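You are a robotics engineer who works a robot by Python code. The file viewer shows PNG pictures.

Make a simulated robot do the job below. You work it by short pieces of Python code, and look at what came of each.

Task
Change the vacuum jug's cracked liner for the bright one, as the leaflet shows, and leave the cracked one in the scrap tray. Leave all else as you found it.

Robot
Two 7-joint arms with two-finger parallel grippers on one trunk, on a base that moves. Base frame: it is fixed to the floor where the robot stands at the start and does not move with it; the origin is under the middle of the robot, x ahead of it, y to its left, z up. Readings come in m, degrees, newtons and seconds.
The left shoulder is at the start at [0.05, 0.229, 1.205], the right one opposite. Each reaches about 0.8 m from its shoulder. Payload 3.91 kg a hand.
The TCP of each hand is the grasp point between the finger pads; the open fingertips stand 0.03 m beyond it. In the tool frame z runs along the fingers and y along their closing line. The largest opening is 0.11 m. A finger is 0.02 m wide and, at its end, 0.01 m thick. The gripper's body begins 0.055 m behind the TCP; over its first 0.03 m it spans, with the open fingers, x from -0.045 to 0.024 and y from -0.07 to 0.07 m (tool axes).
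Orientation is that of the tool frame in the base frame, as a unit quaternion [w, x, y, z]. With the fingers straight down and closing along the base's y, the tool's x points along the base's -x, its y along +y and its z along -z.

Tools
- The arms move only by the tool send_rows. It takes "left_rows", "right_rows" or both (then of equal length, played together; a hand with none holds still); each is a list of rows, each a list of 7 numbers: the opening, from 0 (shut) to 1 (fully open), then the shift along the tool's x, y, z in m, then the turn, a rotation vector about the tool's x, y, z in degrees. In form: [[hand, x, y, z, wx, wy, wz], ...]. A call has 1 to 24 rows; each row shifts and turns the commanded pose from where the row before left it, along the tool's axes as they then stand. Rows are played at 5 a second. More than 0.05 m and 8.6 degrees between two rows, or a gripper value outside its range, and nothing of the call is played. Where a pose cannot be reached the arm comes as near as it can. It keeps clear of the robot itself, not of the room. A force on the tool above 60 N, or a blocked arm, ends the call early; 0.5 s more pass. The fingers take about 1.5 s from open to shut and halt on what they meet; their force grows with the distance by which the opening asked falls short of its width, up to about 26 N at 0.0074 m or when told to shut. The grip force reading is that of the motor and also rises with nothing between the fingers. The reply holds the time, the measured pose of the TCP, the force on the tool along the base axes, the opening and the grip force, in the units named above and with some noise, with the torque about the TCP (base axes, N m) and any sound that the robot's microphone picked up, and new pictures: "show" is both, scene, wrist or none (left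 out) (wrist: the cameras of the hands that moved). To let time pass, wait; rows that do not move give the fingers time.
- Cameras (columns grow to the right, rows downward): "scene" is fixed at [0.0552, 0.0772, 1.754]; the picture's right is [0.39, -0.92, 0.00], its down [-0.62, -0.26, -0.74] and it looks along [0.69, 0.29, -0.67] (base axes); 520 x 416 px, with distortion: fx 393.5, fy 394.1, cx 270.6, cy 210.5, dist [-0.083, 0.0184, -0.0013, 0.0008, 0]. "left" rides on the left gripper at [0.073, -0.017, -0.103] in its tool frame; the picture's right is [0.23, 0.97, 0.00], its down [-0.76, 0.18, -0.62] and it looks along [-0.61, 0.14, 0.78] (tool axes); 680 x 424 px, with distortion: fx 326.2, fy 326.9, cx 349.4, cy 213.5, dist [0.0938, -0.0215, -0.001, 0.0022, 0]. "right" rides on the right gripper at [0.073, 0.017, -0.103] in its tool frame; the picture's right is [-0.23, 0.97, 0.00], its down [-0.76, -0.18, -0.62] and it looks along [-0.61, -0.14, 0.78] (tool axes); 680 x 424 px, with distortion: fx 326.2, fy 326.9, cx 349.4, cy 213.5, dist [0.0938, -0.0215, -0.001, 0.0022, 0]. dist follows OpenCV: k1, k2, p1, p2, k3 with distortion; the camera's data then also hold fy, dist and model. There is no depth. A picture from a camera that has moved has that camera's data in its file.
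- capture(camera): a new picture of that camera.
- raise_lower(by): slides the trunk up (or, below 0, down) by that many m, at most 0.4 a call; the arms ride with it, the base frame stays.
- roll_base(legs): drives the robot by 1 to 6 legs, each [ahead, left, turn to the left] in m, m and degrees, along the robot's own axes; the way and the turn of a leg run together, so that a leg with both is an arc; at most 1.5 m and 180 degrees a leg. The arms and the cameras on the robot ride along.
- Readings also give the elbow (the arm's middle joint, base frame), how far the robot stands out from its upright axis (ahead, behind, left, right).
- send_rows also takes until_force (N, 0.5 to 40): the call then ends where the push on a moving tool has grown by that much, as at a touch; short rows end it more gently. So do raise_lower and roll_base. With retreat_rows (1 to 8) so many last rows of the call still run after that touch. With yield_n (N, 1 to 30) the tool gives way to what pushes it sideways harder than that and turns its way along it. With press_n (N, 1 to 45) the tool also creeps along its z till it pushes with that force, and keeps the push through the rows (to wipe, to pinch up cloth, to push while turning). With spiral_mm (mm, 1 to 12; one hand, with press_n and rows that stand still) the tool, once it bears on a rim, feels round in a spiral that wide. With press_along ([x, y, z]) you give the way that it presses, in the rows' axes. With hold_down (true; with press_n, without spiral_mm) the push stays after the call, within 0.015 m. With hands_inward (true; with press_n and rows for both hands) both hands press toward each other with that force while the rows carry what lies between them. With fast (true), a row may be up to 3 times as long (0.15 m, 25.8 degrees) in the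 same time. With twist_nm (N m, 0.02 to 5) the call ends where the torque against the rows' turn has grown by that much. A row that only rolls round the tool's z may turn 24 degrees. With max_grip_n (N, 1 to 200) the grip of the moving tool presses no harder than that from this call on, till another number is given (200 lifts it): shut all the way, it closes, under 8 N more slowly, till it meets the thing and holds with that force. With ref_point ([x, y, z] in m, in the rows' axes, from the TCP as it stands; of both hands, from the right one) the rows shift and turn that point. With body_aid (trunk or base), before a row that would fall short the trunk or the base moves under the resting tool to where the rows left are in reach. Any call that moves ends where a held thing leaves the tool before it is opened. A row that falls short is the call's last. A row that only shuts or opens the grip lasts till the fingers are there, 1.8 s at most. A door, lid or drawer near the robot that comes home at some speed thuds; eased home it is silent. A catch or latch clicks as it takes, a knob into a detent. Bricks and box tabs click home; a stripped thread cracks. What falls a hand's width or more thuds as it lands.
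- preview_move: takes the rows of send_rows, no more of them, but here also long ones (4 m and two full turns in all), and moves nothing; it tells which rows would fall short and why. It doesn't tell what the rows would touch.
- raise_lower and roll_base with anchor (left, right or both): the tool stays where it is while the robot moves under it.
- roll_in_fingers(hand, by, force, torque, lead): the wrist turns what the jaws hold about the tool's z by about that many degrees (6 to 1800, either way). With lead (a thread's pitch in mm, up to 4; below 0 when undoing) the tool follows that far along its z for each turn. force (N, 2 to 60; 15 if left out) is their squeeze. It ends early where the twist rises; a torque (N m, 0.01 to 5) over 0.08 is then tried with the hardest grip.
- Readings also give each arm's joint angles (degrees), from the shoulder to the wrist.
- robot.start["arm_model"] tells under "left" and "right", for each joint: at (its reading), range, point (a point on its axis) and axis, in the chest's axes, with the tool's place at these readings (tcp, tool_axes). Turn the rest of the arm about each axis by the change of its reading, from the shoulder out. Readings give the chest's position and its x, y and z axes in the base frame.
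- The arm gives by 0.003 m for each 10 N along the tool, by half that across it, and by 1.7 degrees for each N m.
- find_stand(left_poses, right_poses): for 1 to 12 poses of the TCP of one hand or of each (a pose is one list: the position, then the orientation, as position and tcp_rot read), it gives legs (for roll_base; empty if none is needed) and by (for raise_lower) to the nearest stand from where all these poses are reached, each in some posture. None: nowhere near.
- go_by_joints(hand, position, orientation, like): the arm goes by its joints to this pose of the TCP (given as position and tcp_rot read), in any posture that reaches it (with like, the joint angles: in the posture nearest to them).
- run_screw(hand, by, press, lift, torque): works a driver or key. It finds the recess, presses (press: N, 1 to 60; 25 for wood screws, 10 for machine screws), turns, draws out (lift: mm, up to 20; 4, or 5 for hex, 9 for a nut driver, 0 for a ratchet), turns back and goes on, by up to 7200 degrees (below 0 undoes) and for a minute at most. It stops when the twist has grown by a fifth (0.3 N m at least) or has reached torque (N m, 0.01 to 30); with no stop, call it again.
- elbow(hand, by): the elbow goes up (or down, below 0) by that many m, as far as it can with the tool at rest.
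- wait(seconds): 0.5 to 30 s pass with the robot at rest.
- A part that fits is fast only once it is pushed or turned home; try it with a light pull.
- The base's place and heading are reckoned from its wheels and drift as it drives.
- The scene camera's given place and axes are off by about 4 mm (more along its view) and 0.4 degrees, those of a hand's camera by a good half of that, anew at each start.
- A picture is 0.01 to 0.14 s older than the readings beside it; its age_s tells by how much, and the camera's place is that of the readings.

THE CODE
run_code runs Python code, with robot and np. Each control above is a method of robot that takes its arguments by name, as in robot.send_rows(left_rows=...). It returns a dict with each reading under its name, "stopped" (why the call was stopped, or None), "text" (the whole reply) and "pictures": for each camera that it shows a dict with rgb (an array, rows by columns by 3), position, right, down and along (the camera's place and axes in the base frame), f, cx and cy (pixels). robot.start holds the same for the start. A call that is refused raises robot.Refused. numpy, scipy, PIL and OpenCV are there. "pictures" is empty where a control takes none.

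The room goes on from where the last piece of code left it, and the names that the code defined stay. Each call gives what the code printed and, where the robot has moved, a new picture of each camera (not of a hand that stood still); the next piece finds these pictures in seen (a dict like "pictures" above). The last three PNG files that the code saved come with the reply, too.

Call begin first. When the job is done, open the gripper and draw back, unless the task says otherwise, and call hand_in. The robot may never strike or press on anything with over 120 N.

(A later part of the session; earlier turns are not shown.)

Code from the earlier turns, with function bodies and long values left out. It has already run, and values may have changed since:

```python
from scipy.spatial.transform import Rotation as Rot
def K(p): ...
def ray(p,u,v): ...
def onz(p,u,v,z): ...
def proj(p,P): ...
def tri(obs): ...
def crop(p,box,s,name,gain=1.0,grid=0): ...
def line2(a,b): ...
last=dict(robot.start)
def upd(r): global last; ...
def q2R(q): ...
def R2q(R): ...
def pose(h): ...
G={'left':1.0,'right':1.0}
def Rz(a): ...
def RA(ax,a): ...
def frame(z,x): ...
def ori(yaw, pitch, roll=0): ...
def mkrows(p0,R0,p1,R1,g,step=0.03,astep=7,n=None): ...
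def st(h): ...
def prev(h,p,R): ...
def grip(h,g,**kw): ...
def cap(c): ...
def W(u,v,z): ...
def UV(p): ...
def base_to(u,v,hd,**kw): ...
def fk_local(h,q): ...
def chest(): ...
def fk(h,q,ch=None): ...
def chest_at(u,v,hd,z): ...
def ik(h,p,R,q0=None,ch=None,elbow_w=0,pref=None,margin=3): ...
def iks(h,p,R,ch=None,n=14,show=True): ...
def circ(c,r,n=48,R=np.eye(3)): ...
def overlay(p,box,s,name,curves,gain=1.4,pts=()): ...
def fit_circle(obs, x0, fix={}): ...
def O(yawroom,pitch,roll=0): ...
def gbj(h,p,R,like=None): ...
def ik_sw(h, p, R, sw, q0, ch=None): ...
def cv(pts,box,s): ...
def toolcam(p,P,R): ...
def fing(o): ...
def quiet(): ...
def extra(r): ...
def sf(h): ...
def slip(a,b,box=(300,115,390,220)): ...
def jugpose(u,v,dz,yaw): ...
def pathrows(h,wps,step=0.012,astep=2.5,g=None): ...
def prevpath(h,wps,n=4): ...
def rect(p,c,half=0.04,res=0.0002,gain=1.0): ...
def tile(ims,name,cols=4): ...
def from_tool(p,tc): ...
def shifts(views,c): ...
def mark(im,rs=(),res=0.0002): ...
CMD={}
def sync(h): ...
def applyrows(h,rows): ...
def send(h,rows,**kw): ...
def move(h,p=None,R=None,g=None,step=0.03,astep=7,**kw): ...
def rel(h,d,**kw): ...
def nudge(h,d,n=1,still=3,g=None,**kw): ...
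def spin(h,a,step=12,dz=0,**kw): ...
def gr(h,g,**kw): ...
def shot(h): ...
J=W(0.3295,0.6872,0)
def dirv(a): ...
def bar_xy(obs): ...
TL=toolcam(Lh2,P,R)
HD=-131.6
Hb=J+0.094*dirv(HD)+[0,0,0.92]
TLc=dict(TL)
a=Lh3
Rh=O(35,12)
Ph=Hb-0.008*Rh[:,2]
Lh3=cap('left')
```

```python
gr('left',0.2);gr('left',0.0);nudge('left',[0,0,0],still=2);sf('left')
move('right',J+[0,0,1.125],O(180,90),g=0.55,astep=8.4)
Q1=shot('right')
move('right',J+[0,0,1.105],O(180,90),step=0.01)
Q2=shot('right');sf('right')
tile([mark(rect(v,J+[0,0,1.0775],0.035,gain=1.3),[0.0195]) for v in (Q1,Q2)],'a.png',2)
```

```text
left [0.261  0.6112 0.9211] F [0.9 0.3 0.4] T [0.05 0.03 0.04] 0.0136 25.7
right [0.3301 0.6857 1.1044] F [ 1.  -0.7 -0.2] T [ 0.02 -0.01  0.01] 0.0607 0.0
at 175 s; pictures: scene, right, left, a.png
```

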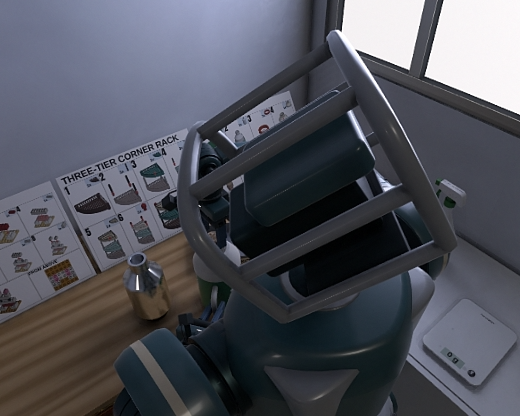

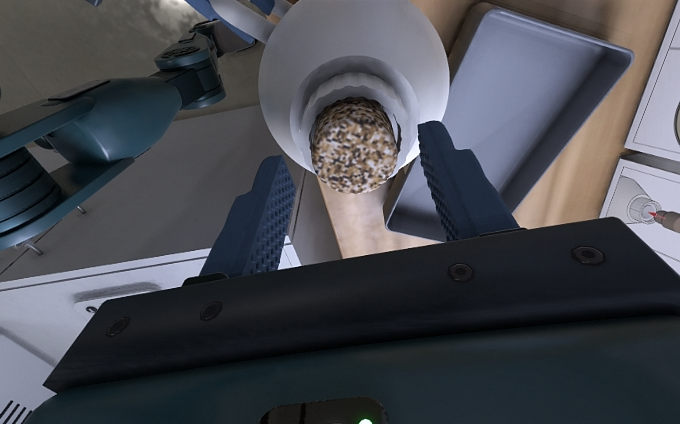

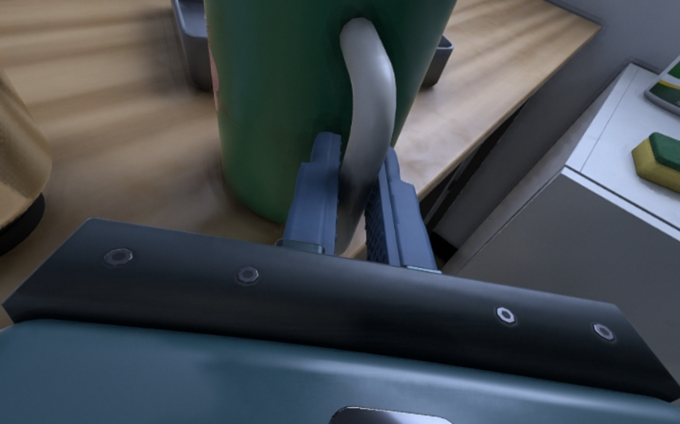

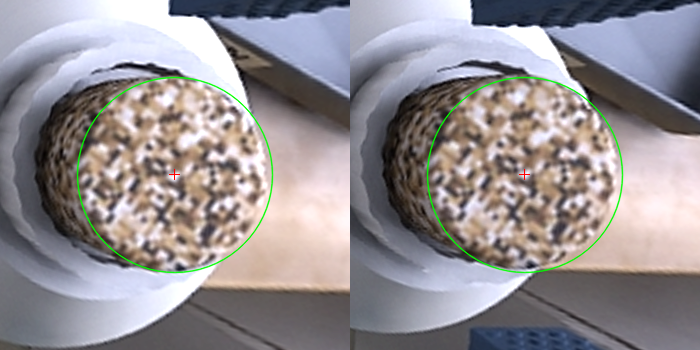

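```python
move('right',J+[0,0,1.0905],O(180,90),step=0.004,until_force=4);sf('right')
gr('right',0.40);gr('right',0.0);sf('right')
CORKGRIP=CMD['right'][0].copy();Qc0=shot('right')
for i in range(6):
    r=send('right',[[0,0,0,-0.001,0,0,-2.5]]*2+[[0,0,0,0,0,0,0]]*2);sf('right');sf('left')
    if abs(last['right_ft_force'][2])>20: break
```

```text
right [0.3301 0.6845 1.0904] F [ 0.  -0.4  0.3] T [ 0.    0.   -0.01] 0.0607 0.2
right [0.3301 0.6849 1.0904] F [-1.   0.5 -0.1] T [-0.02 -0.01 -0.03] 0.0381 25.6
right [0.3301 0.6864 1.0922] F [0.1 0.7 0.1] T [0.02 0.01 0.02] 0.0381 25.5
left [0.2609 0.6112 0.9211] F [-0.2 -0.   0.6] T [0.04 0.12 0.09] 0.0136 25.5
right [0.3296 0.6876 1.0958] F [0.5 0.8 0.5] T [ 0.02  0.01 -0.01] 0.0381 26.1
left [0.2609 0.6112 0.9211] F [-0.2 -0.5 -0.1] T [ 0.   -0.01 -0.07] 0.0136 26.0
right [0.3301 0.6867 1.0969] F [-0.   0.1  0.5] T [ 0.    0.   -0.01] 0.0381 25.9
left [0.2609 0.6112 0.9211] F [ 0.1 -0.8  0. ] T [ 0.11 -0.11  0.01] 0.0136 25.8
right [0.3293 0.6868 1.0989] F [ 0.2  0.6 -0.1] T [ 0.05  0.01 -0.01] 0.0381 25.8
left [0.2609 0.6112 0.9211] F [-1.  -0.1  0.1] T [ 0.02  0.   -0.09] 0.0136 25.4
right [0.3305 0.686  1.1006] F [ 0.4 -0.3 -0.5] T [ 0.02 -0.02 -0.01] 0.0381 26.2
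left [0.2609 0.6112 0.9211] F [-0.2 -0.3  0.4] T [0.05 0.03 0.06] 0.0136 26.0
right [0.33   0.686  1.1043] F [ 1.3 -0.2 -1. ] T [ 0.07 -0.01  0.  ] 0.0381 25.7
left [0.2609 0.6111 0.9211] F [0.1 0.7 0.4] T [0.04 0.09 0.06] 0.0136 26.1
at 183 s; pictures: scene, right
```

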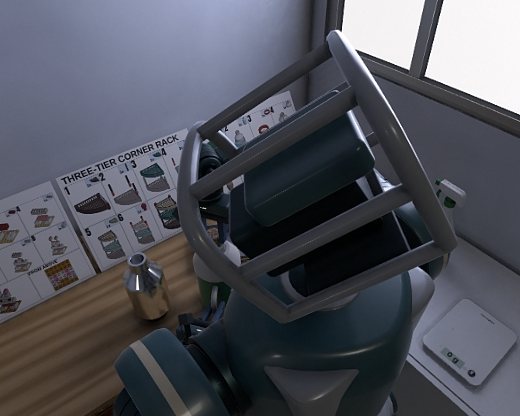

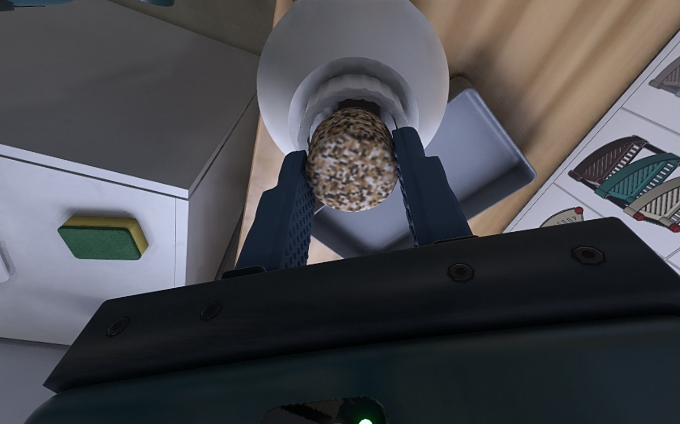

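```python
move('right',J+[0,0,1.16],step=0.012);sf('right');st('right')
Q=shot('right');crop(Q,(240,0,480,240),4,'a.png',1.5,20)
PC=W(0.80,0.665,0)
prevpath('right',[(PC+[0,0,1.16],O(180,90)),(PC+[0,0,0.89],O(180,90))])
```

```text
right [0.3304 0.6863 1.159 ] F [ 0.1 -0.   0.4] T [-0.03 -0.01 -0.01] 0.0381 25.7
right p [0.6179 0.4455 1.159 ] z [ 0.002  0.006 -1.   ] x [-1.    -0.022 -0.002] F [0.1, -0.1, 0.4] T [-0.03, 0.0, -0.01] open 0.0381 gf 25.7 q [95.0, 27.7, -81.2, 103.7, -83.3, 99.7, -42.9]
every row is in reach
at 185 s; pictures: scene, right, a.png
```

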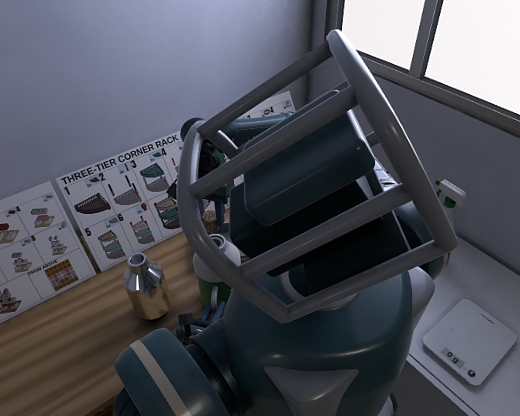

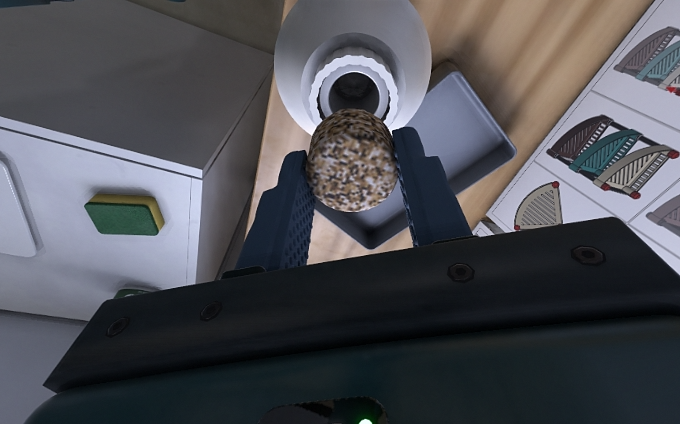

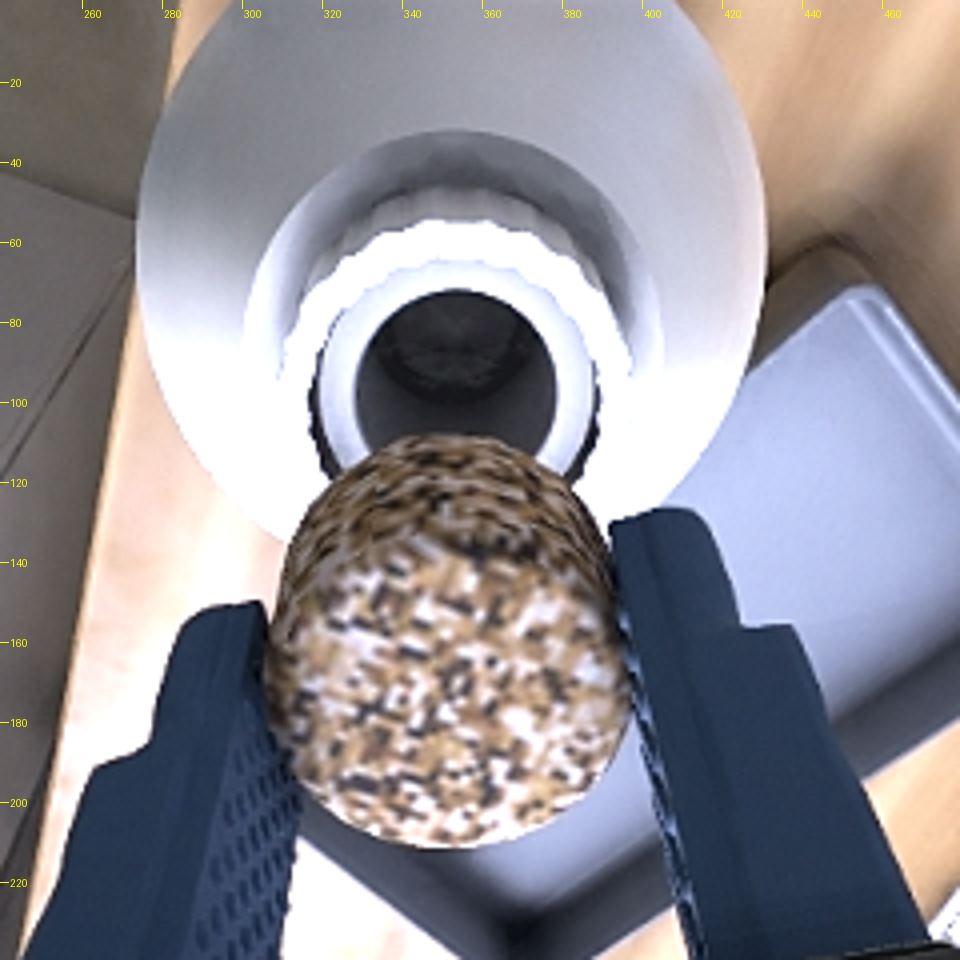

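```python
Qmouth0=Q
move('right',PC+[0,0,1.16],O(170,90),step=0.03);st('right');print(UV(last['right_elbow']))
move('right',PC+[0,0,0.925],step=0.025);st('right');print(UV(last['right_elbow']),last['chest position']);sf('left')
r=nudge('right',[0,0,-0.048],n=24,still=0,until_force=2.5);sf('right')
nudge('right',[0,0,0],still=2);sf('right')
```

```text
off by [-0.0012 -0.003   0.0001] 0.3
right p [1.0192 0.1997 1.1601] z [ 0.003  0.001 -1.   ] x [-0.779  0.626 -0.001] F [0.5, 0.8, -0.4] T [0.01, -0.01, 0.06] open 0.0381 gf 26.0 q [88.2, 83.4, -73.4, 86.0, -91.4, 104.7, -77.5]
[0.7947 0.371  1.2744]
right p [1.0209 0.2033 0.9258] z [ 0.003  0.001 -1.   ] x [-0.779  0.626 -0.001] F [-0.5, -0.1, 0.5] T [-0.02, -0.03, -0.01] open 0.0381 gf 25.8 q [73.1, 78.7, -98.5, 80.2, -89.1, 64.7, -78.3]
[0.788  0.3923 1.2438] [0.353, 0.1122, 1.2689]
left [0.2609 0.6112 0.9211] F [-0.4 -0.   0.4] T [ 0.05  0.07 -0.1 ] 0.0136 25.8
  >> stopped in row 20 (right hand): the force on the tool changed by as much as was asked; the commanded pose now lies on the row's line, as far along as the tool got
right [0.8007 0.6642 0.8881] F [0.2 0.8 1.2] T [0.01 0.03 0.  ] 0.0381 26.6
right [0.8007 0.6642 0.8881] F [-0.1 -0.4  1. ] T [ 0.01 -0.    0.  ] 0.0381 26.0
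at 196 s; pictures: scene, right
```

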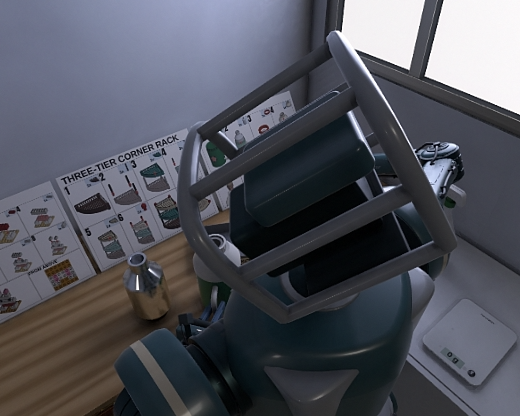

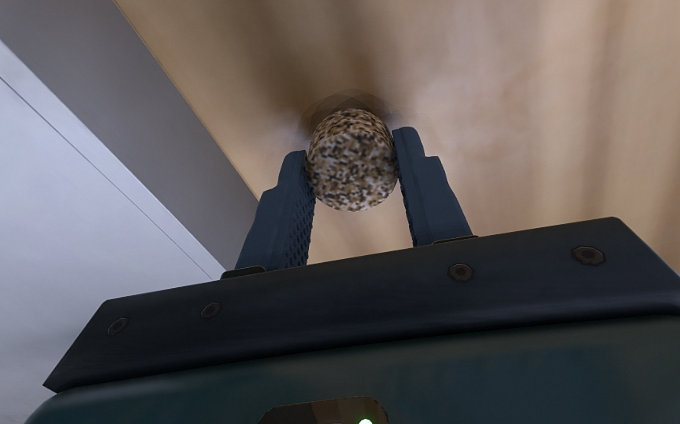

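```python
CORKPARK=CMD['right']
gr('right',0.38);gr('right',0.6)
move('right',PC+[0,0,0.94],step=0.01);Qcork=shot('right')
move('right',PC+[0,0,1.14],step=0.03)
move('right',J+[0,0,1.14],O(100,90),g=0.7,step=0.03)
move('right',J+[0,0,1.10],O(15,90),step=0.02,astep=8.4);st('right')
Q3=shot('right')
move('right',J+[0,0,1.0705],step=0.005,until_force=4);sf('right')
gr('right',0.56);gr('right',0.0);nudge('right',[0,0,0],still=2);sf('right');sf('left')
Q4=shot('right')
crop(Qcork,(240,0,480,240),3,'a.png',1.4,20)
tile([mark(rect(Q3,J+[0,0,1.058],0.04,gain=1.1),[0.028,0.0235]),mark(rect(Q3,J+[0,0,1.052],0.04,gain=1.1),[0.0222,0.016])],'b.png',2)
```

```text
off by [-0.0017 -0.0027  0.0036] 0.2
  off by [-0.0002 -0.002   0.0034] 0.3
right p [0.6173 0.4447 1.1034] z [-0.002  0.004 -1.   ] x [ 0.972 -0.234 -0.002] F [-0.6, 0.3, 1.0] T [-0.03, -0.01, 0.0] open 0.077 gf 0.1 q [93.7, 28.8, -90.1, 105.8, -86.5, 90.6, 152.0]
right [0.33   0.6854 1.0722] F [-0.2  0.1 -0.4] T [-0.04 -0.02  0.  ] 0.077 0.0
right [0.329  0.6865 1.0751] F [0.8 2.5 2.4] T [-0.08 -0.01  0.02] 0.0569 25.6
left [0.261  0.6106 0.9209] F [-0.9 -2.2 -0.3] T [ 0.16 -0.   -0.09] 0.0136 26.1
at 212 s; pictures: scene, right, a.png, b.png
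```

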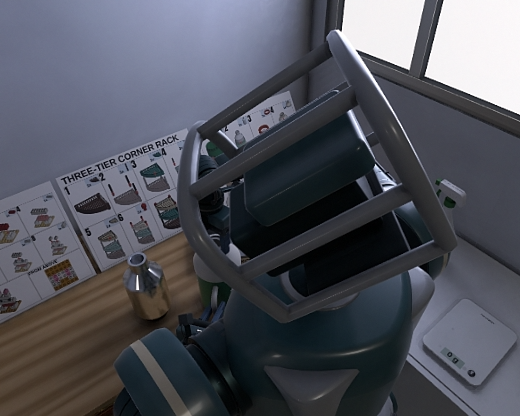

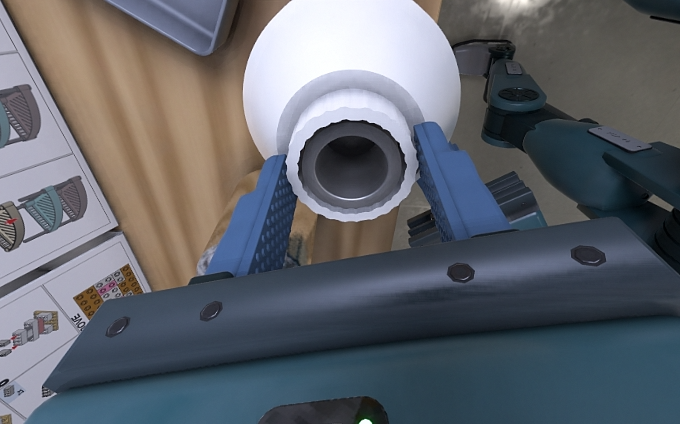

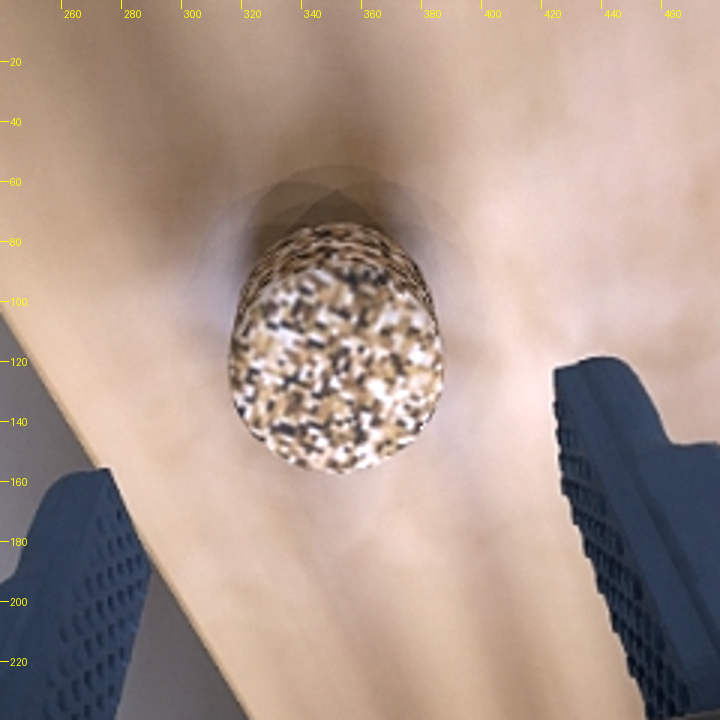

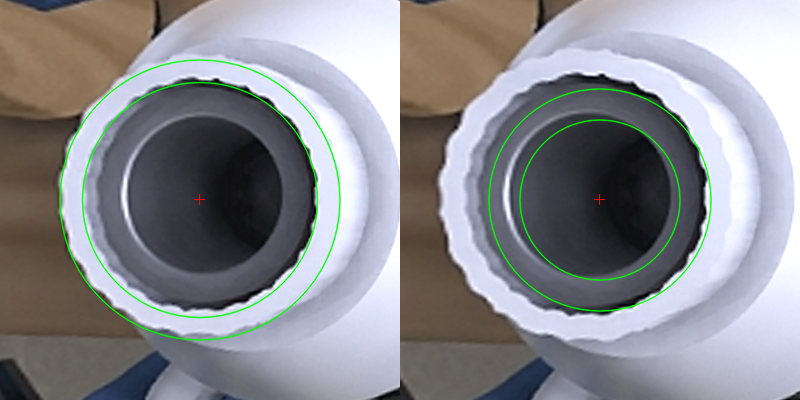

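```python
def s2():
    print('R',UV(pose('right')[0]).round(4),'yaw',round(np.degrees(np.arctan2(*UV(pose('right')[1][:,0])[1::-1])),1),'F',UV(last['right_ft_force']).round(1),'T',UV(last['right_wrist_torque']).round(2),last['right_opening'],'| L F',UV(last['left_ft_force']).round(1),'T',UV(last['left_wrist_torque']).round(2))
TURN=0
def turn(a,dz=0,step=4,still=2,**kw):
    global TURN
    n=int(np.ceil(abs(a)/step));r=send('right',[[G['right'],0,0,-dz/n,0,0,a/n]]*n+[[G['right'],0,0,0,0,0,0]]*still,**kw);TURN+=a;s2();return r
La=cap('left')
for i in range(5):
    r=turn(-5,step=2.5)
    if abs(last['right_wrist_torque'][2])>1.3: break
Lb=cap('left');print(slip(La,Lb,(205,10,460,200)))
Q=shot('right');tile([rect(Q4,J+[0,0,1.058],0.05),rect(Q,J+[0,0,1.058],0.05)],'a.png',2)
```

```text
R [0.3293 0.6862 1.0751] yaw 19.3 F [-0.4  3.   1.7] T [-0.05  0.01 -0.3 ] 0.0569 | L F [ 0.2 -3.1 -0.3] T [0.18 0.09 0.02]
R [0.3294 0.6866 1.0751] yaw 24.4 F [-0.   3.8  0.1] T [ 0.04 -0.03 -0.28] 0.0569 | L F [ 0.6 -3.2 -0.3] T [0.14 0.09 0.03]
R [0.329  0.6867 1.0751] yaw 29.6 F [0.5 2.8 1.9] T [-0.04 -0.03 -0.19] 0.0569 | L F [-0.1 -2.5  0.4] T [0.06 0.09 0.05]
R [0.329  0.6867 1.0751] yaw 34.7 F [1.  2.6 1.9] T [-0.07 -0.   -0.19] 0.0569 | L F [ 0.4 -2.7 -0.5] T [ 0.09  0.04 -0.02]
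R [0.3291 0.6864 1.0752] yaw 39.9 F [1.7 3.2 2.8] T [-0.09  0.02 -0.1 ] 0.0569 | L F [-0.5 -3.5 -0.2] T [ 0.06 -0.05 -0.02]
(0.03, 0.03, 0.93)
at 216 s; pictures: scene, right, a.png
```

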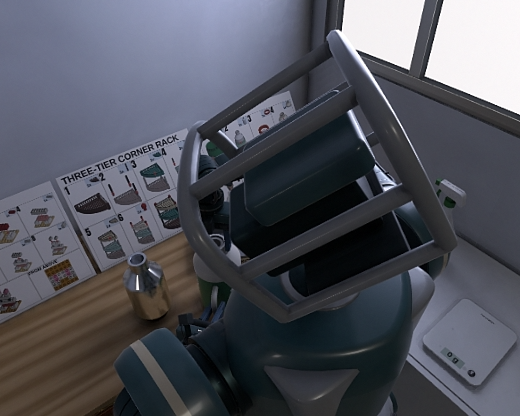

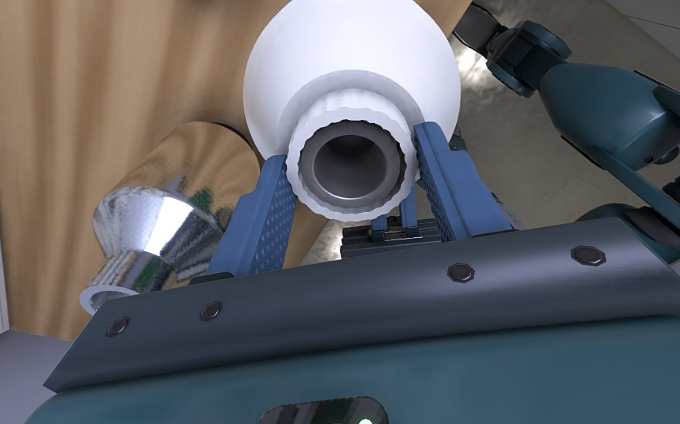

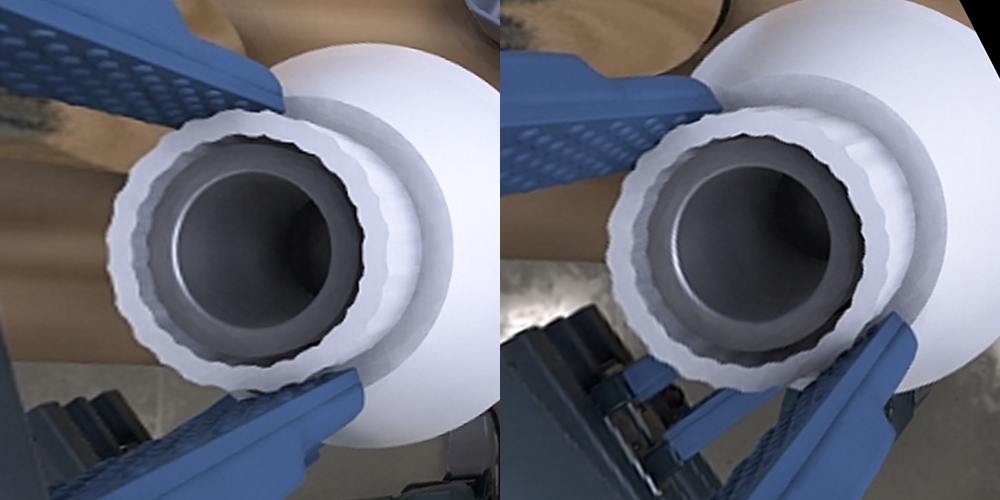

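```python
nudge('right',W(0.0001,0.0006,0.0005),still=1)
LOG=[]
for i in range(9):
    fz=last['right_ft_force'][2]
    dz=0.0003+np.clip((fz+1.0)*0.00025,-0.0005,0.0012)
    r=turn(-30,dz=dz,step=7.5);LOG.append((TURN,CMD['right'][0][2],last['right_ft_force'][2]))
    if r['stopped'] or abs(last['right_wrist_torque'][2])>0.9: break
st('right');print(np.array(LOG))
```

```text
R [0.3303 0.6854 1.0763] yaw 70.2 F [0.5 0.8 0.7] T [ 0.01  0.03 -0.01] 0.0569 | L F [ 0.4 -0.8 -0.4] T [-0.03  0.01 -0.07]
R [0.3303 0.6856 1.0768] yaw 100.1 F [ 1.6  0.1 -1.1] T [-0.09 -0.15  0.  ] 0.0569 | L F [-1.6 -0.4 -0.6] T [-0.    0.01  0.05]
R [0.3302 0.6869 1.0751] yaw 130.1 F [1.8 1.4 0. ] T [ 0.12 -0.13 -0.02] 0.0569 | L F [-2.6 -0.   0.6] T [0.09 0.02 0.06]
R [0.3305 0.6869 1.0755] yaw 160.0 F [ 2.5  2.9 -1. ] T [ 0.16 -0.17 -0.04] 0.0569 | L F [-2.6 -0.6  0.1] T [0.06 0.01 0.03]
R [0.33   0.6868 1.0783] yaw -170.1 F [2.9 3.2 0.4] T [ 0.07 -0.12 -0.06] 0.0569 | L F [-1.6 -1.8 -0.6] T [ 0.13 -0.01  0.03]
R [0.33   0.6862 1.0788] yaw -140.0 F [ 1.3  3.3 -1.1] T [-0.05 -0.22 -0.05] 0.0569 | L F [-1.8 -3.   0.3] T [ 0.24  0.08 -0.01]
R [0.331  0.6856 1.0787] yaw -110.1 F [ 1.2  3.  -2.5] T [-0.03 -0.28 -0.05] 0.0569 | L F [-1.5 -3.2  0.5] T [ 0.22  0.1  -0.06]
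R [0.3313 0.6861 1.0789] yaw -79.9 F [ 0.6  3.4 -1.6] T [ 0.07 -0.4  -0.05] 0.0569 | L F [-0.3 -2.6  0.6] T [ 0.16  0.2  -0.09]
R [0.3307 0.6858 1.0791] yaw -50.1 F [ 1.1  3.7 -0.2] T [ 0.18 -0.19 -0.03] 0.0569 | L F [-1.1 -2.6  0.3] T [ 0.16  0.18 -0.11]
right p [0.6179 0.4449 1.0791] z [ 0.008  0.009 -1.   ] x [ 0.198 -0.98  -0.008] F [2.7, 2.7, -0.2] T [0.07, -0.25, -0.03] open 0.0569 gf 26.2 q [89.8, 28.6, -90.3, 105.9, -90.9, 89.6, -142.7]
[[ -55.        1.0717    0.7   ]
 [ -85.        1.0724   -1.1   ]
 [-115.        1.0727    0.    ]
 [-145.        1.0732   -1.    ]
 [-175.        1.0735    0.4   ]
 [-205.        1.0742   -1.1   ]
 [-235.        1.0744   -2.5   ]
 [-265.        1.0744   -1.6   ]
 [-295.        1.0745   -0.2   ]]
at 228 s; pictures: scene, right
```

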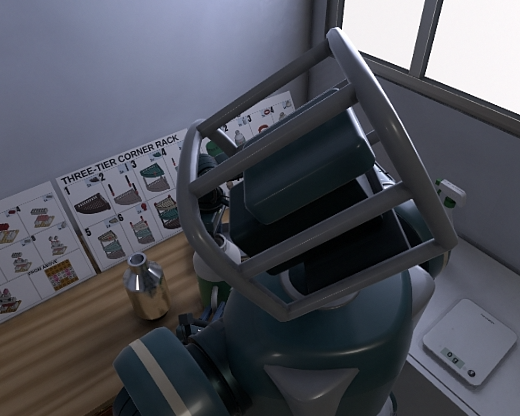

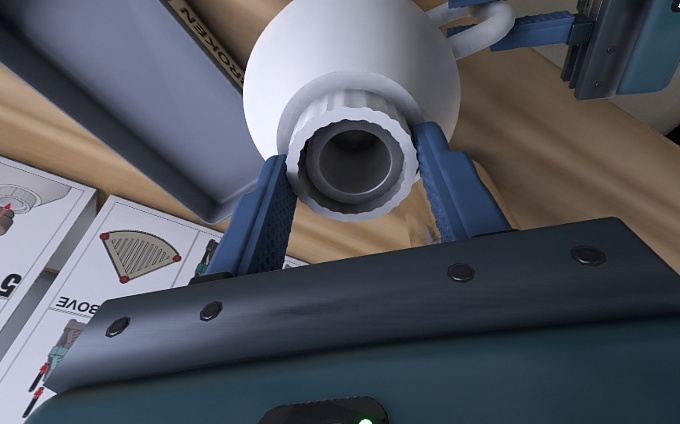

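```python
nudge('right',W(0.0004,0.0008,0),still=2);s2()
for i in range(2):
    nudge('right',[0,0,0.0008],still=3);s2()
```

```text
R [0.3291 0.6878 1.0779] yaw -49.9 F [ 0.4  2.2 -1.6] T [ 0.06 -0.13 -0.04] 0.0569 | L F [-1.6 -2.   0.9] T [ 0.01  0.14 -0.05]
R [0.3293 0.6873 1.0786] yaw -50.1 F [-0.   2.7 -2.3] T [ 0.16 -0.13 -0.08] 0.0569 | L F [-0.4 -2.4  0. ] T [ 0.12  0.13 -0.05]
R [0.3291 0.6874 1.0786] yaw -50.1 F [ 0.3  2.6 -5.3] T [ 0.23 -0.17 -0.03] 0.0569 | L F [-0.1 -1.  -0.1] T [ 0.13  0.09 -0.1 ]
at 231 s; pictures: scene
```

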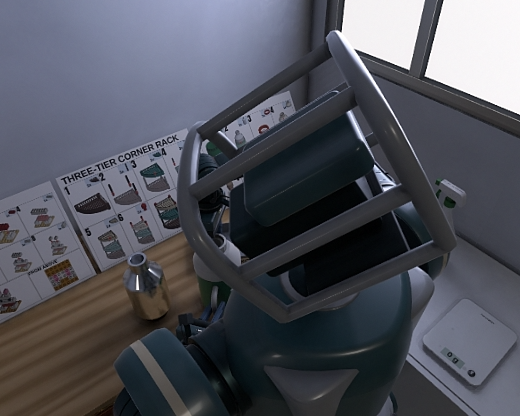

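```python
nudge('right',[0,0,-0.0016],still=1)
gr('right',0.55);gr('right',0.64);s2()
spin('right',300,step=20);s2()
Q=shot('right')
gr('right',0.55);gr('right',0.0);nudge('right',[0,0,0],still=2);s2()
def unscrew(n,a=-30,bias=1.8):
    for i in range(n):
        fz=last['right_ft_force'][2];F=np.array(last['right_ft_force'])
        dz=0.00033+np.clip((fz+bias)*0.0002,-0.0005,0.0012)
        r=turn(a,dz=dz,step=7.5);LOG.append((TURN,CMD['right'][0][2],last['right_ft_force'][2]))
        if r['stopped'] or abs(last['right_wrist_torque'][2])>0.9: break
unscrew(10);st('right');print(np.array(LOG[9:]))
```

```text
R [0.3304 0.6875 1.0782] yaw -50.1 F [ 0.2 -0.2 -0.4] T [-0.03  0.03 -0.02] 0.0711 | L F [-0.2  0.6 -0.6] T [-0.01 -0.   -0.06]
R [0.3303 0.6863 1.079 ] yaw 9.7 F [-0.1 -0.   0. ] T [-0.04  0.01  0.  ] 0.0711 | L F [-0.5 -0.2 -0.6] T [0.03 0.13 0.01]
R [0.3304 0.6862 1.0793] yaw 10.1 F [-0.6  3.1 -0.2] T [0.11 0.03 0.  ] 0.0566 | L F [-1.2 -1.2  0. ] T [ 0.11  0.01 -0.07]
R [0.3304 0.6866 1.0795] yaw 40.1 F [0.4 1.3 0.3] T [0.   0.01 0.03] 0.0566 | L F [-0.1 -1.2  0.5] T [ 0.04  0.03 -0.04]
R [0.3303 0.6867 1.0796] yaw 70.1 F [ 1.9  1.  -2.1] T [0.02 0.   0.04] 0.0566 | L F [ 0.4 -1.3  0.6] T [ 0.02  0.01 -0.07]
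R [0.33   0.6866 1.0801] yaw 100.1 F [ 1.3  1.7 -3. ] T [ 0.04 -0.07 -0.01] 0.0566 | L F [-2.5 -1.2 -0.1] T [0.07 0.02 0.03]
R [0.3308 0.6872 1.0797] yaw 129.9 F [1.6 0.6 0.5] T [-0.08 -0.03  0.  ] 0.0566 | L F [-0.9 -1.5 -1. ] T [0.1  0.01 0.01]
R [0.3314 0.6858 1.0809] yaw 160.3 F [ 1.3  2.1 -1.8] T [ 0.06 -0.01 -0.03] 0.0566 | L F [-1.4 -1.4  1. ] T [ 0.14 -0.04 -0.01]
R [0.3311 0.6859 1.0813] yaw -170.0 F [ 2.4  1.3 -2.5] T [-0.1  -0.19  0.04] 0.0566 | L F [-1.7 -2.2  0.2] T [0.21 0.02 0.04]
R [0.3308 0.6866 1.0817] yaw -139.9 F [1.  1.6 0.3] T [-0.22 -0.18  0.01] 0.0566 | L F [-0.9 -1.2  0.6] T [ 0.15  0.1  -0.01]
R [0.3303 0.6866 1.0821] yaw -110.0 F [ 1.2  1.6 -2. ] T [-0.06 -0.2  -0.03] 0.0566 | L F [-1.5 -2.  -0.6] T [0.2  0.05 0.01]
R [0.3297 0.6862 1.0824] yaw -80.3 F [ 0.8  2.6 -1.7] T [ 0.09 -0.4   0.02] 0.0566 | L F [-0.2 -2.6  1. ] T [ 0.15  0.17 -0.05]
R [0.3291 0.6864 1.0827] yaw -50.1 F [ 0.4  2.4 -3.2] T [ 0.23 -0.22 -0.03] 0.0566 | L F [ 0.9 -2.5  0.7] T [ 0.07  0.07 -0.05]
right p [0.6167 0.4462 1.0827] z [ 0.005  0.003 -1.   ] x [ 0.198 -0.98  -0.002] F [1.5, 1.9, -3.2] T [0.1, -0.3, -0.03] open 0.0566 gf 25.8 q [89.3, 28.5, -89.1, 105.5, -90.8, 90.8, -143.0]
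[[-325.        1.0752    0.3   ]
 [-355.        1.0759   -2.1   ]
 [-385.        1.0762   -3.    ]
 [-415.        1.0763    0.5   ]
 [-445.        1.0771   -1.8   ]
 [-475.        1.0774   -2.5   ]
 [-505.        1.0776    0.3   ]
 [-535.        1.0783   -2.    ]
 [-565.        1.0786   -1.7   ]
 [-595.        1.079    -3.2   ]]
at 253 s; pictures: scene, right
```

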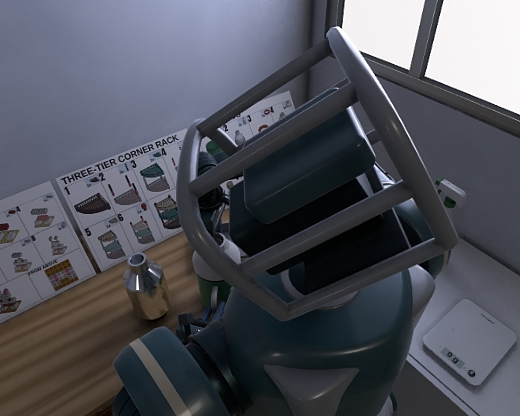

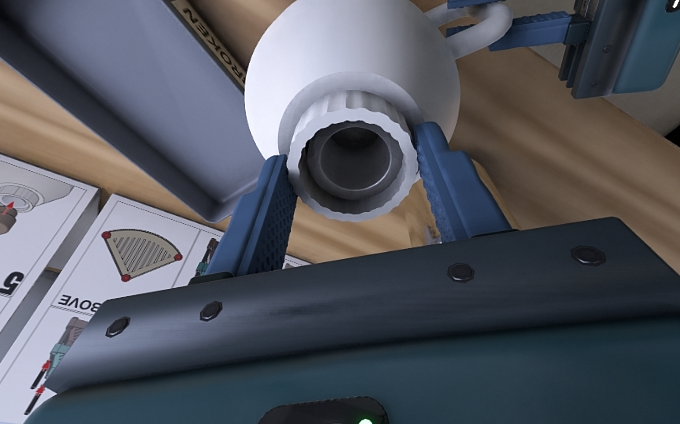

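```python
nudge('right',[0,0,0.001],still=3);s2()
held=last['right_ft_force'][2]<-3.5
print('held',held)
if held:
    nudge('right',[0,0,-0.0015],still=1)
    gr('right',0.55);gr('right',0.64)
    spin('right',300,step=20)
    gr('right',0.55);gr('right',0.0);nudge('right',[0,0,0],still=2);s2()
    k=len(LOG);unscrew(10,bias=2.8);print(np.array(LOG[k:]))
```

```text
R [0.3298 0.6876 1.0821] yaw -50.1 F [ 0.5  1.5 -5.5] T [ 0.21 -0.22 -0.03] 0.0566 | L F [-0.9 -1.7  0.1] T [ 0.08  0.08 -0.03]
held True
R [0.3289 0.6863 1.084 ] yaw 10.2 F [0.5 2.3 0.7] T [ 0.02 -0.02 -0.04] 0.0568 | L F [-0.8 -1.8  0.5] T [ 0.09 -0.01 -0.05]
R [0.3296 0.6859 1.084 ] yaw 40.0 F [1.  1.2 0.5] T [ 0.05 -0.07 -0.02] 0.0568 | L F [ 0.2 -1.5  0.1] T [ 0.04  0.03 -0.03]
R [0.33   0.6861 1.0842] yaw 70.3 F [ 0.9  1.1 -3.4] T [0.01 0.02 0.03] 0.0568 | L F [-1.1 -1.2 -0.1] T [-0.01  0.04 -0.02]
R [0.3305 0.6861 1.0851] yaw 99.9 F [ 0.8  0.2 -2.8] T [-0.09 -0.15  0.03] 0.0568 | L F [-2.3 -1.   0. ] T [0.1  0.05 0.05]
R [0.3301 0.686  1.0856] yaw 130.1 F [ 1.5  1.2 -2.4] T [ 0.06 -0.05 -0.04] 0.0568 | L F [-1.4 -1.8  0.6] T [ 0.15 -0.01  0.06]
R [0.3302 0.6858 1.0853] yaw 160.0 F [ 1.9  2.  -0.8] T [ 0.05 -0.05  0.02] 0.0568 | L F [-2.8 -1.4  0.3] T [ 0.09 -0.03  0.01]
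R [0.3303 0.686  1.0856] yaw -170.0 F [ 2.3  1.6 -4.1] T [-0.04 -0.    0.04] 0.0568 | L F [-1.3 -1.7  0.2] T [ 0.12 -0.03 -0.03]
R [0.3309 0.6861 1.0862] yaw -139.9 F [ 1.   2.3 -1.7] T [-0.13 -0.23 -0.01] 0.0568 | L F [-0.4 -1.6  0.4] T [ 0.19  0.08 -0.01]
R [0.3305 0.6861 1.0866] yaw -109.9 F [ 1.3  2.3 -2.8] T [-0.08 -0.21 -0.06] 0.0568 | L F [-1.  -1.8 -0.1] T [ 0.22  0.11 -0.06]
R [0.3309 0.6865 1.0868] yaw -79.9 F [ 1.2  2.5 -3.1] T [ 0.1  -0.33 -0.01] 0.0568 | L F [-1.5 -1.6 -0.1] T [ 0.2   0.19 -0.02]
R [0.3304 0.6873 1.0867] yaw -49.9 F [ 1.6  3.  -2.5] T [ 0.22 -0.2   0.03] 0.0568 | L F [-1.3 -1.8  0.8] T [-0.01  0.05 -0.08]
[[-625.        1.0795    0.5   ]
 [-655.        1.0805   -3.4   ]
 [-685.        1.0807   -2.8   ]
 [-715.        1.081    -2.4   ]
 [-745.        1.0814   -0.8   ]
 [-775.        1.0822   -4.1   ]
 [-805.        1.0822   -1.7   ]
 [-835.        1.0828   -2.8   ]
 [-865.        1.0831   -3.1   ]
 [-895.        1.0834   -2.5   ]]
at 275 s; pictures: scene, right
```

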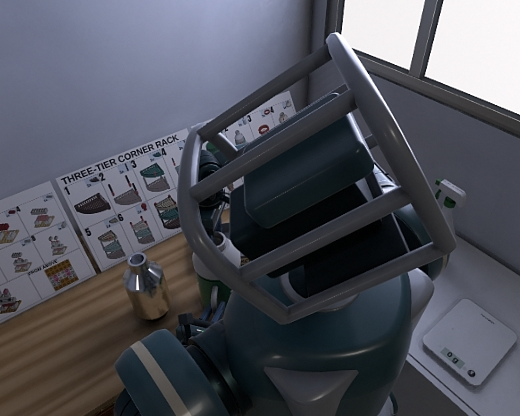

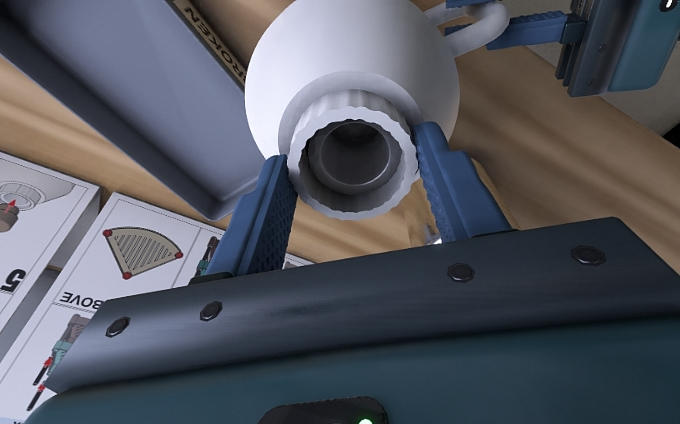

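```python
nudge('right',[0,0,0.001],still=3);s2()
held=last['right_ft_force'][2]<-3.5
print('held',held)
if held:
    nudge('right',[0,0,-0.0018],still=1)
    gr('right',0.55);gr('right',0.64)
    spin('right',300,step=20)
    gr('right',0.55);gr('right',0.0);nudge('right',[0,0,0],still=2);s2()
    k=len(LOG);unscrew(10,bias=3.2);print(np.array(LOG[k:]))
```

```text
R [0.3309 0.6875 1.0866] yaw -50.1 F [ 0.5  1.2 -4.8] T [ 0.18 -0.16  0.01] 0.0568 | L F [ 0.3 -1.6  0.7] T [ 0.01  0.09 -0.07]
held True
R [0.3305 0.6854 1.0871] yaw 9.9 F [ 0.8  1.2 -0.1] T [ 0.04 -0.    0.01] 0.0569 | L F [ 0.4 -1.2 -0.2] T [ 0.05  0.04 -0.06]
R [0.3296 0.686  1.0888] yaw 39.8 F [-0.2  0.4  0.5] T [0.   0.   0.03] 0.0569 | L F [-0.2 -0.2 -0.3] T [0.04 0.2  0.09]
R [0.3311 0.6864 1.0898] yaw 70.2 F [-0.3  0.1 -0.1] T [-0.02 -0.01 -0.01] 0.0569 | L F [0.4 0.2 0.1] T [ 0.04 -0.01 -0.14]
R [0.331  0.6865 1.0898] yaw 100.3 F [ 1.1 -0.7 -0.6] T [-0.03 -0.07  0.01] 0.0569 | L F [ 1.1 -0.7  1.1] T [-0.    0.07 -0.01]
R [0.3306 0.687  1.0904] yaw 130.1 F [ 0.9 -0.2  0.2] T [-0.05 -0.15  0.  ] 0.0569 | L F [ 0.6 -0.5  0.7] T [0.01 0.03 0.01]
R [0.33   0.6867 1.0942] yaw 160.2 F [-0.  -0.1  0.9] T [ 0.03 -0.04  0.02] 0.0569 | L F [-0.4 -0.5  0.9] T [0.01 0.12 0.14]
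R [0.33   0.6863 1.0947] yaw -169.9 F [-0.3  0.9  0. ] T [ 0.   -0.02 -0.01] 0.0569 | L F [-0.5 -0.7  0.5] T [-0.    0.01 -0.04]
R [0.3307 0.6852 1.0942] yaw -139.8 F [ 0.1 -0.8  0. ] T [ 0.01 -0.02  0.  ] 0.0569 | L F [-0.8 -0.8  1. ] T [ 0.08 -0.02 -0.1 ]
R [0.3307 0.6856 1.0945] yaw -109.7 F [0.2 0.5 0. ] T [ 0.01  0.03 -0.02] 0.0569 | L F [-1.   0.1  1. ] T [0.   0.16 0.09]
R [0.3304 0.6851 1.0953] yaw -79.9 F [ 1.   0.5 -0.4] T [ 0.01 -0.03 -0.02] 0.0569 | L F [ 0.  -0.9  0.8] T [ 0.07  0.02 -0.06]
R [0.3297 0.6856 1.0953] yaw -49.6 F [ 0.1 -0.  -0.4] T [ 0.02  0.05 -0.02] 0.0569 | L F [-0.9  0.1 -0.1] T [ 0.04  0.05 -0.05]
[[ -925.         1.0835     0.5   ]
 [ -955.         1.0846    -0.1   ]
 [ -985.         1.0856    -0.6   ]
 [-1015.         1.0864     0.2   ]
 [-1045.         1.0874     0.9   ]
 [-1075.         1.0886     0.    ]
 [-1105.         1.0895     0.    ]
 [-1135.         1.0905     0.    ]
 [-1165.         1.0915    -0.4   ]
 [-1195.         1.0924    -0.4   ]]
at 297 s; pictures: scene, right
```

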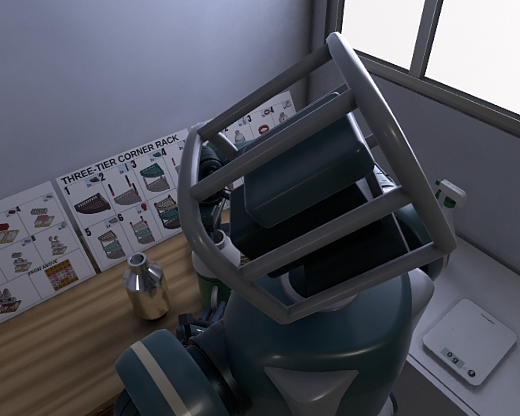

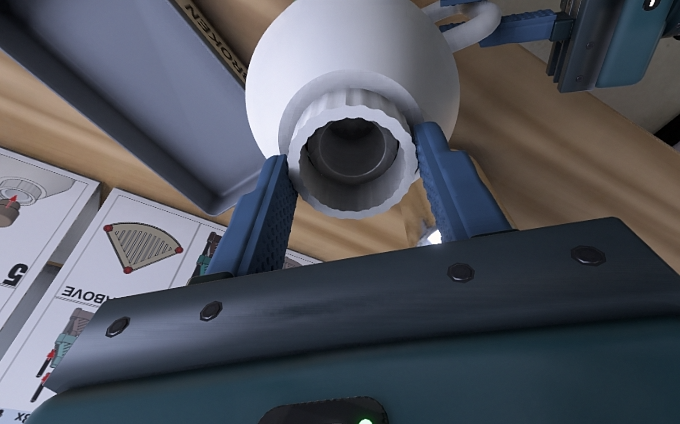

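```python
SH_CMD=CMD['right'];print(UV(SH_CMD[0]))
nudge('right',[0,0,0.04],n=10,still=0,until_force=4);s2()
nudge('right',[0,0,0.045],n=6,still=1);s2()
spin('right',130,step=15);s2();st('right')
rel('right',W(0.10,0,0.0),step=0.02)
Q=shot('right');crop(Q,(180,0,520,260),3,'a.png',1.3,20)
```

```text
[0.33   0.6886 1.0924]
R [0.3301 0.6863 1.1372] yaw -49.8 F [-0.7  0.1 -0.3] T [ 0.   -0.02 -0.01] 0.0569 | L F [ 0.4 -0.9  0.8] T [ 0.08 -0.05 -0.1 ]
R [0.3314 0.6856 1.1821] yaw -49.8 F [ 0.6  0.2 -0.1] T [ 0.01 -0.03  0.02] 0.0569 | L F [ 0.1 -0.6  0.3] T [ 0.09 -0.06 -0.09]
R [0.3312 0.6857 1.1826] yaw -180.0 F [ 0.  -0.4  0.2] T [0.02 0.   0.  ] 0.0569 | L F [-0.2 -0.2  0.1] T [ 0.07  0.02 -0.04]
right p [0.6183 0.4446 1.1826] z [-0.     0.006 -1.   ] x [-0.879  0.477  0.003] F [-0.2, -0.4, 0.2] T [0.02, -0.01, 0.0] open 0.0569 gf 25.6 q [106.7, 28.0, -90.7, 102.3, -74.2, 93.5, -15.4]
  off by [-0.0002 -0.0017  0.0029] 0.3
at 305 s; pictures: scene, right, a.png
```

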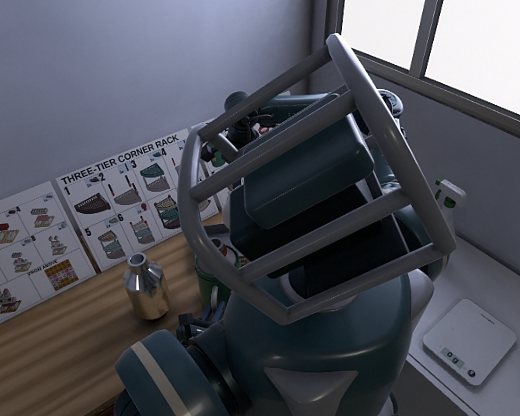

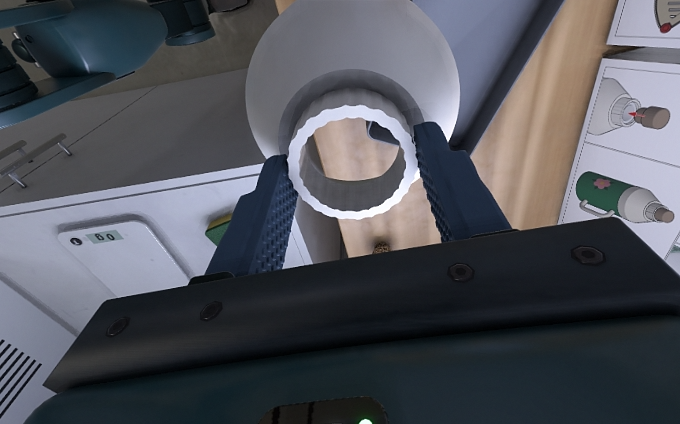

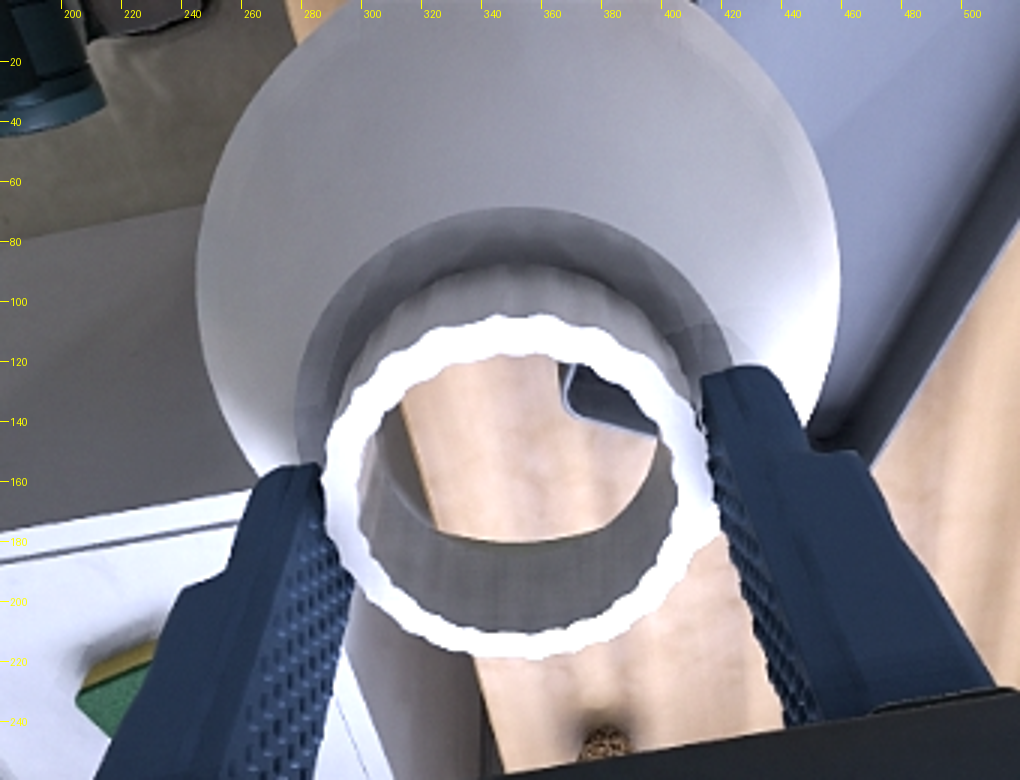

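```python
CMD['right']=(CMD['right'][0]+W(0.0006,-0.0024,0.004),CMD['right'][1])
PS=W(0.73,0.785,0)
prevpath('right',[(PS+[0,0,1.16],O(180,90)),(PS+[0,0,0.93],O(180,90))])
move('right',PS+[0,0,1.15],O(180,90),step=0.025);s2()
move('right',PS+[0,0,0.955],step=0.02);s2();st('right')
r=nudge('right',[0,0,-0.036],n=24,still=0,until_force=2.5);s2()
```

```text
every row is in reach
R [0.7285 0.7845 1.1482] yaw -179.9 F [ 0.5 -0.2 -1.1] T [ 0.01  0.03 -0.02] 0.0569 | L F [-0.8 -1.5  0.1] T [ 0.04  0.02 -0.03]
R [0.7293 0.7849 0.9544] yaw -179.9 F [-0.  -0.4  0.5] T [0.02 0.03 0.01] 0.0569 | L F [-0.5 -0.2 -0.5] T [ 0.06  0.11 -0.04]
right p [1.0154 0.3418 0.9544] z [-0.003  0.003 -1.   ] x [-0.88   0.475  0.004] F [-0.2, -0.3, 0.5] T [0.03, 0.02, 0.01] open 0.0569 gf 25.9 q [80.9, 57.2, -99.5, 62.7, -86.2, 72.3, -85.0]
  >> stopped in row 16 (right hand): the force on the tool changed by as much as was asked; the commanded pose now lies on the row's line, as far along as the tool got
R [0.7279 0.7864 0.9337] yaw -179.9 F [0.  0.  0.2] T [-0.05 -0.01  0.  ] 0.0569 | L F [-0.2 -0.8  0.6] T [0.1  0.1  0.12]
at 314 s; pictures: scene, right
```

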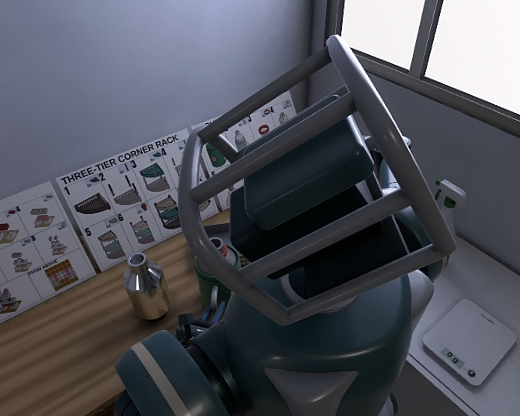

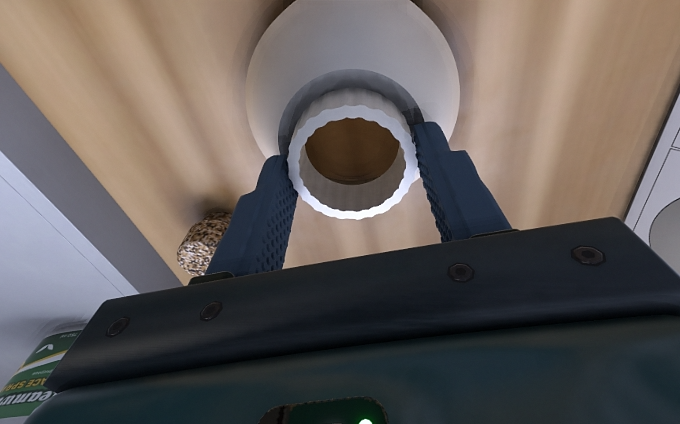

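```python
nudge('right',[0,0,-0.0005],still=2);s2()
SHPARK=pose('right');Qsh=shot('right')
gr('right',0.55);gr('right',0.72)
def fixcmd(h,k=0.4):
    P,R=pose(h);p,Rc=CMD[h]
    CMD[h]=(p+k*(P-p),Rc@Rot.from_rotvec(k*Rot.from_matrix(Rc.T@R).as_rotvec()).as_matrix())
def fmove(h,p=None,R=None,**kw):
    r=move(h,p,R,**kw);fixcmd(h);return r
fmove('right',PS+[0,0,0.99],step=0.015);Qsh2=shot('right')
fmove('right',PS+[0,0,1.14],O(180,90),step=0.03)
fmove('right',J+[0,0,1.13],O(180,90),step=0.03)
fmove('right',J+[0,0,1.10],O(180,90),step=0.02)
Qa=shot('right')
fmove('right',J+[0,0,1.10],O(90,90),astep=8.4)
Qb=shot('right')
fmove('right',J+[0,0,1.10],O(0,90),astep=8.4)
Qc=shot('right')
crop(Qa,(240,0,470,230),4,'a.png',1.3,20);crop(Qb,(240,0,470,230),4,'b.png',1.3,20)
```

```text
R [0.728  0.7864 0.9337] yaw -180.0 F [-0.2 -0.7  0. ] T [-0.03  0.03  0.02] 0.0569 | L F [-0.8  0.6  0.3] T [0.05 0.1  0.03]
at 329 s; pictures: scene, right, a.png, b.png
```

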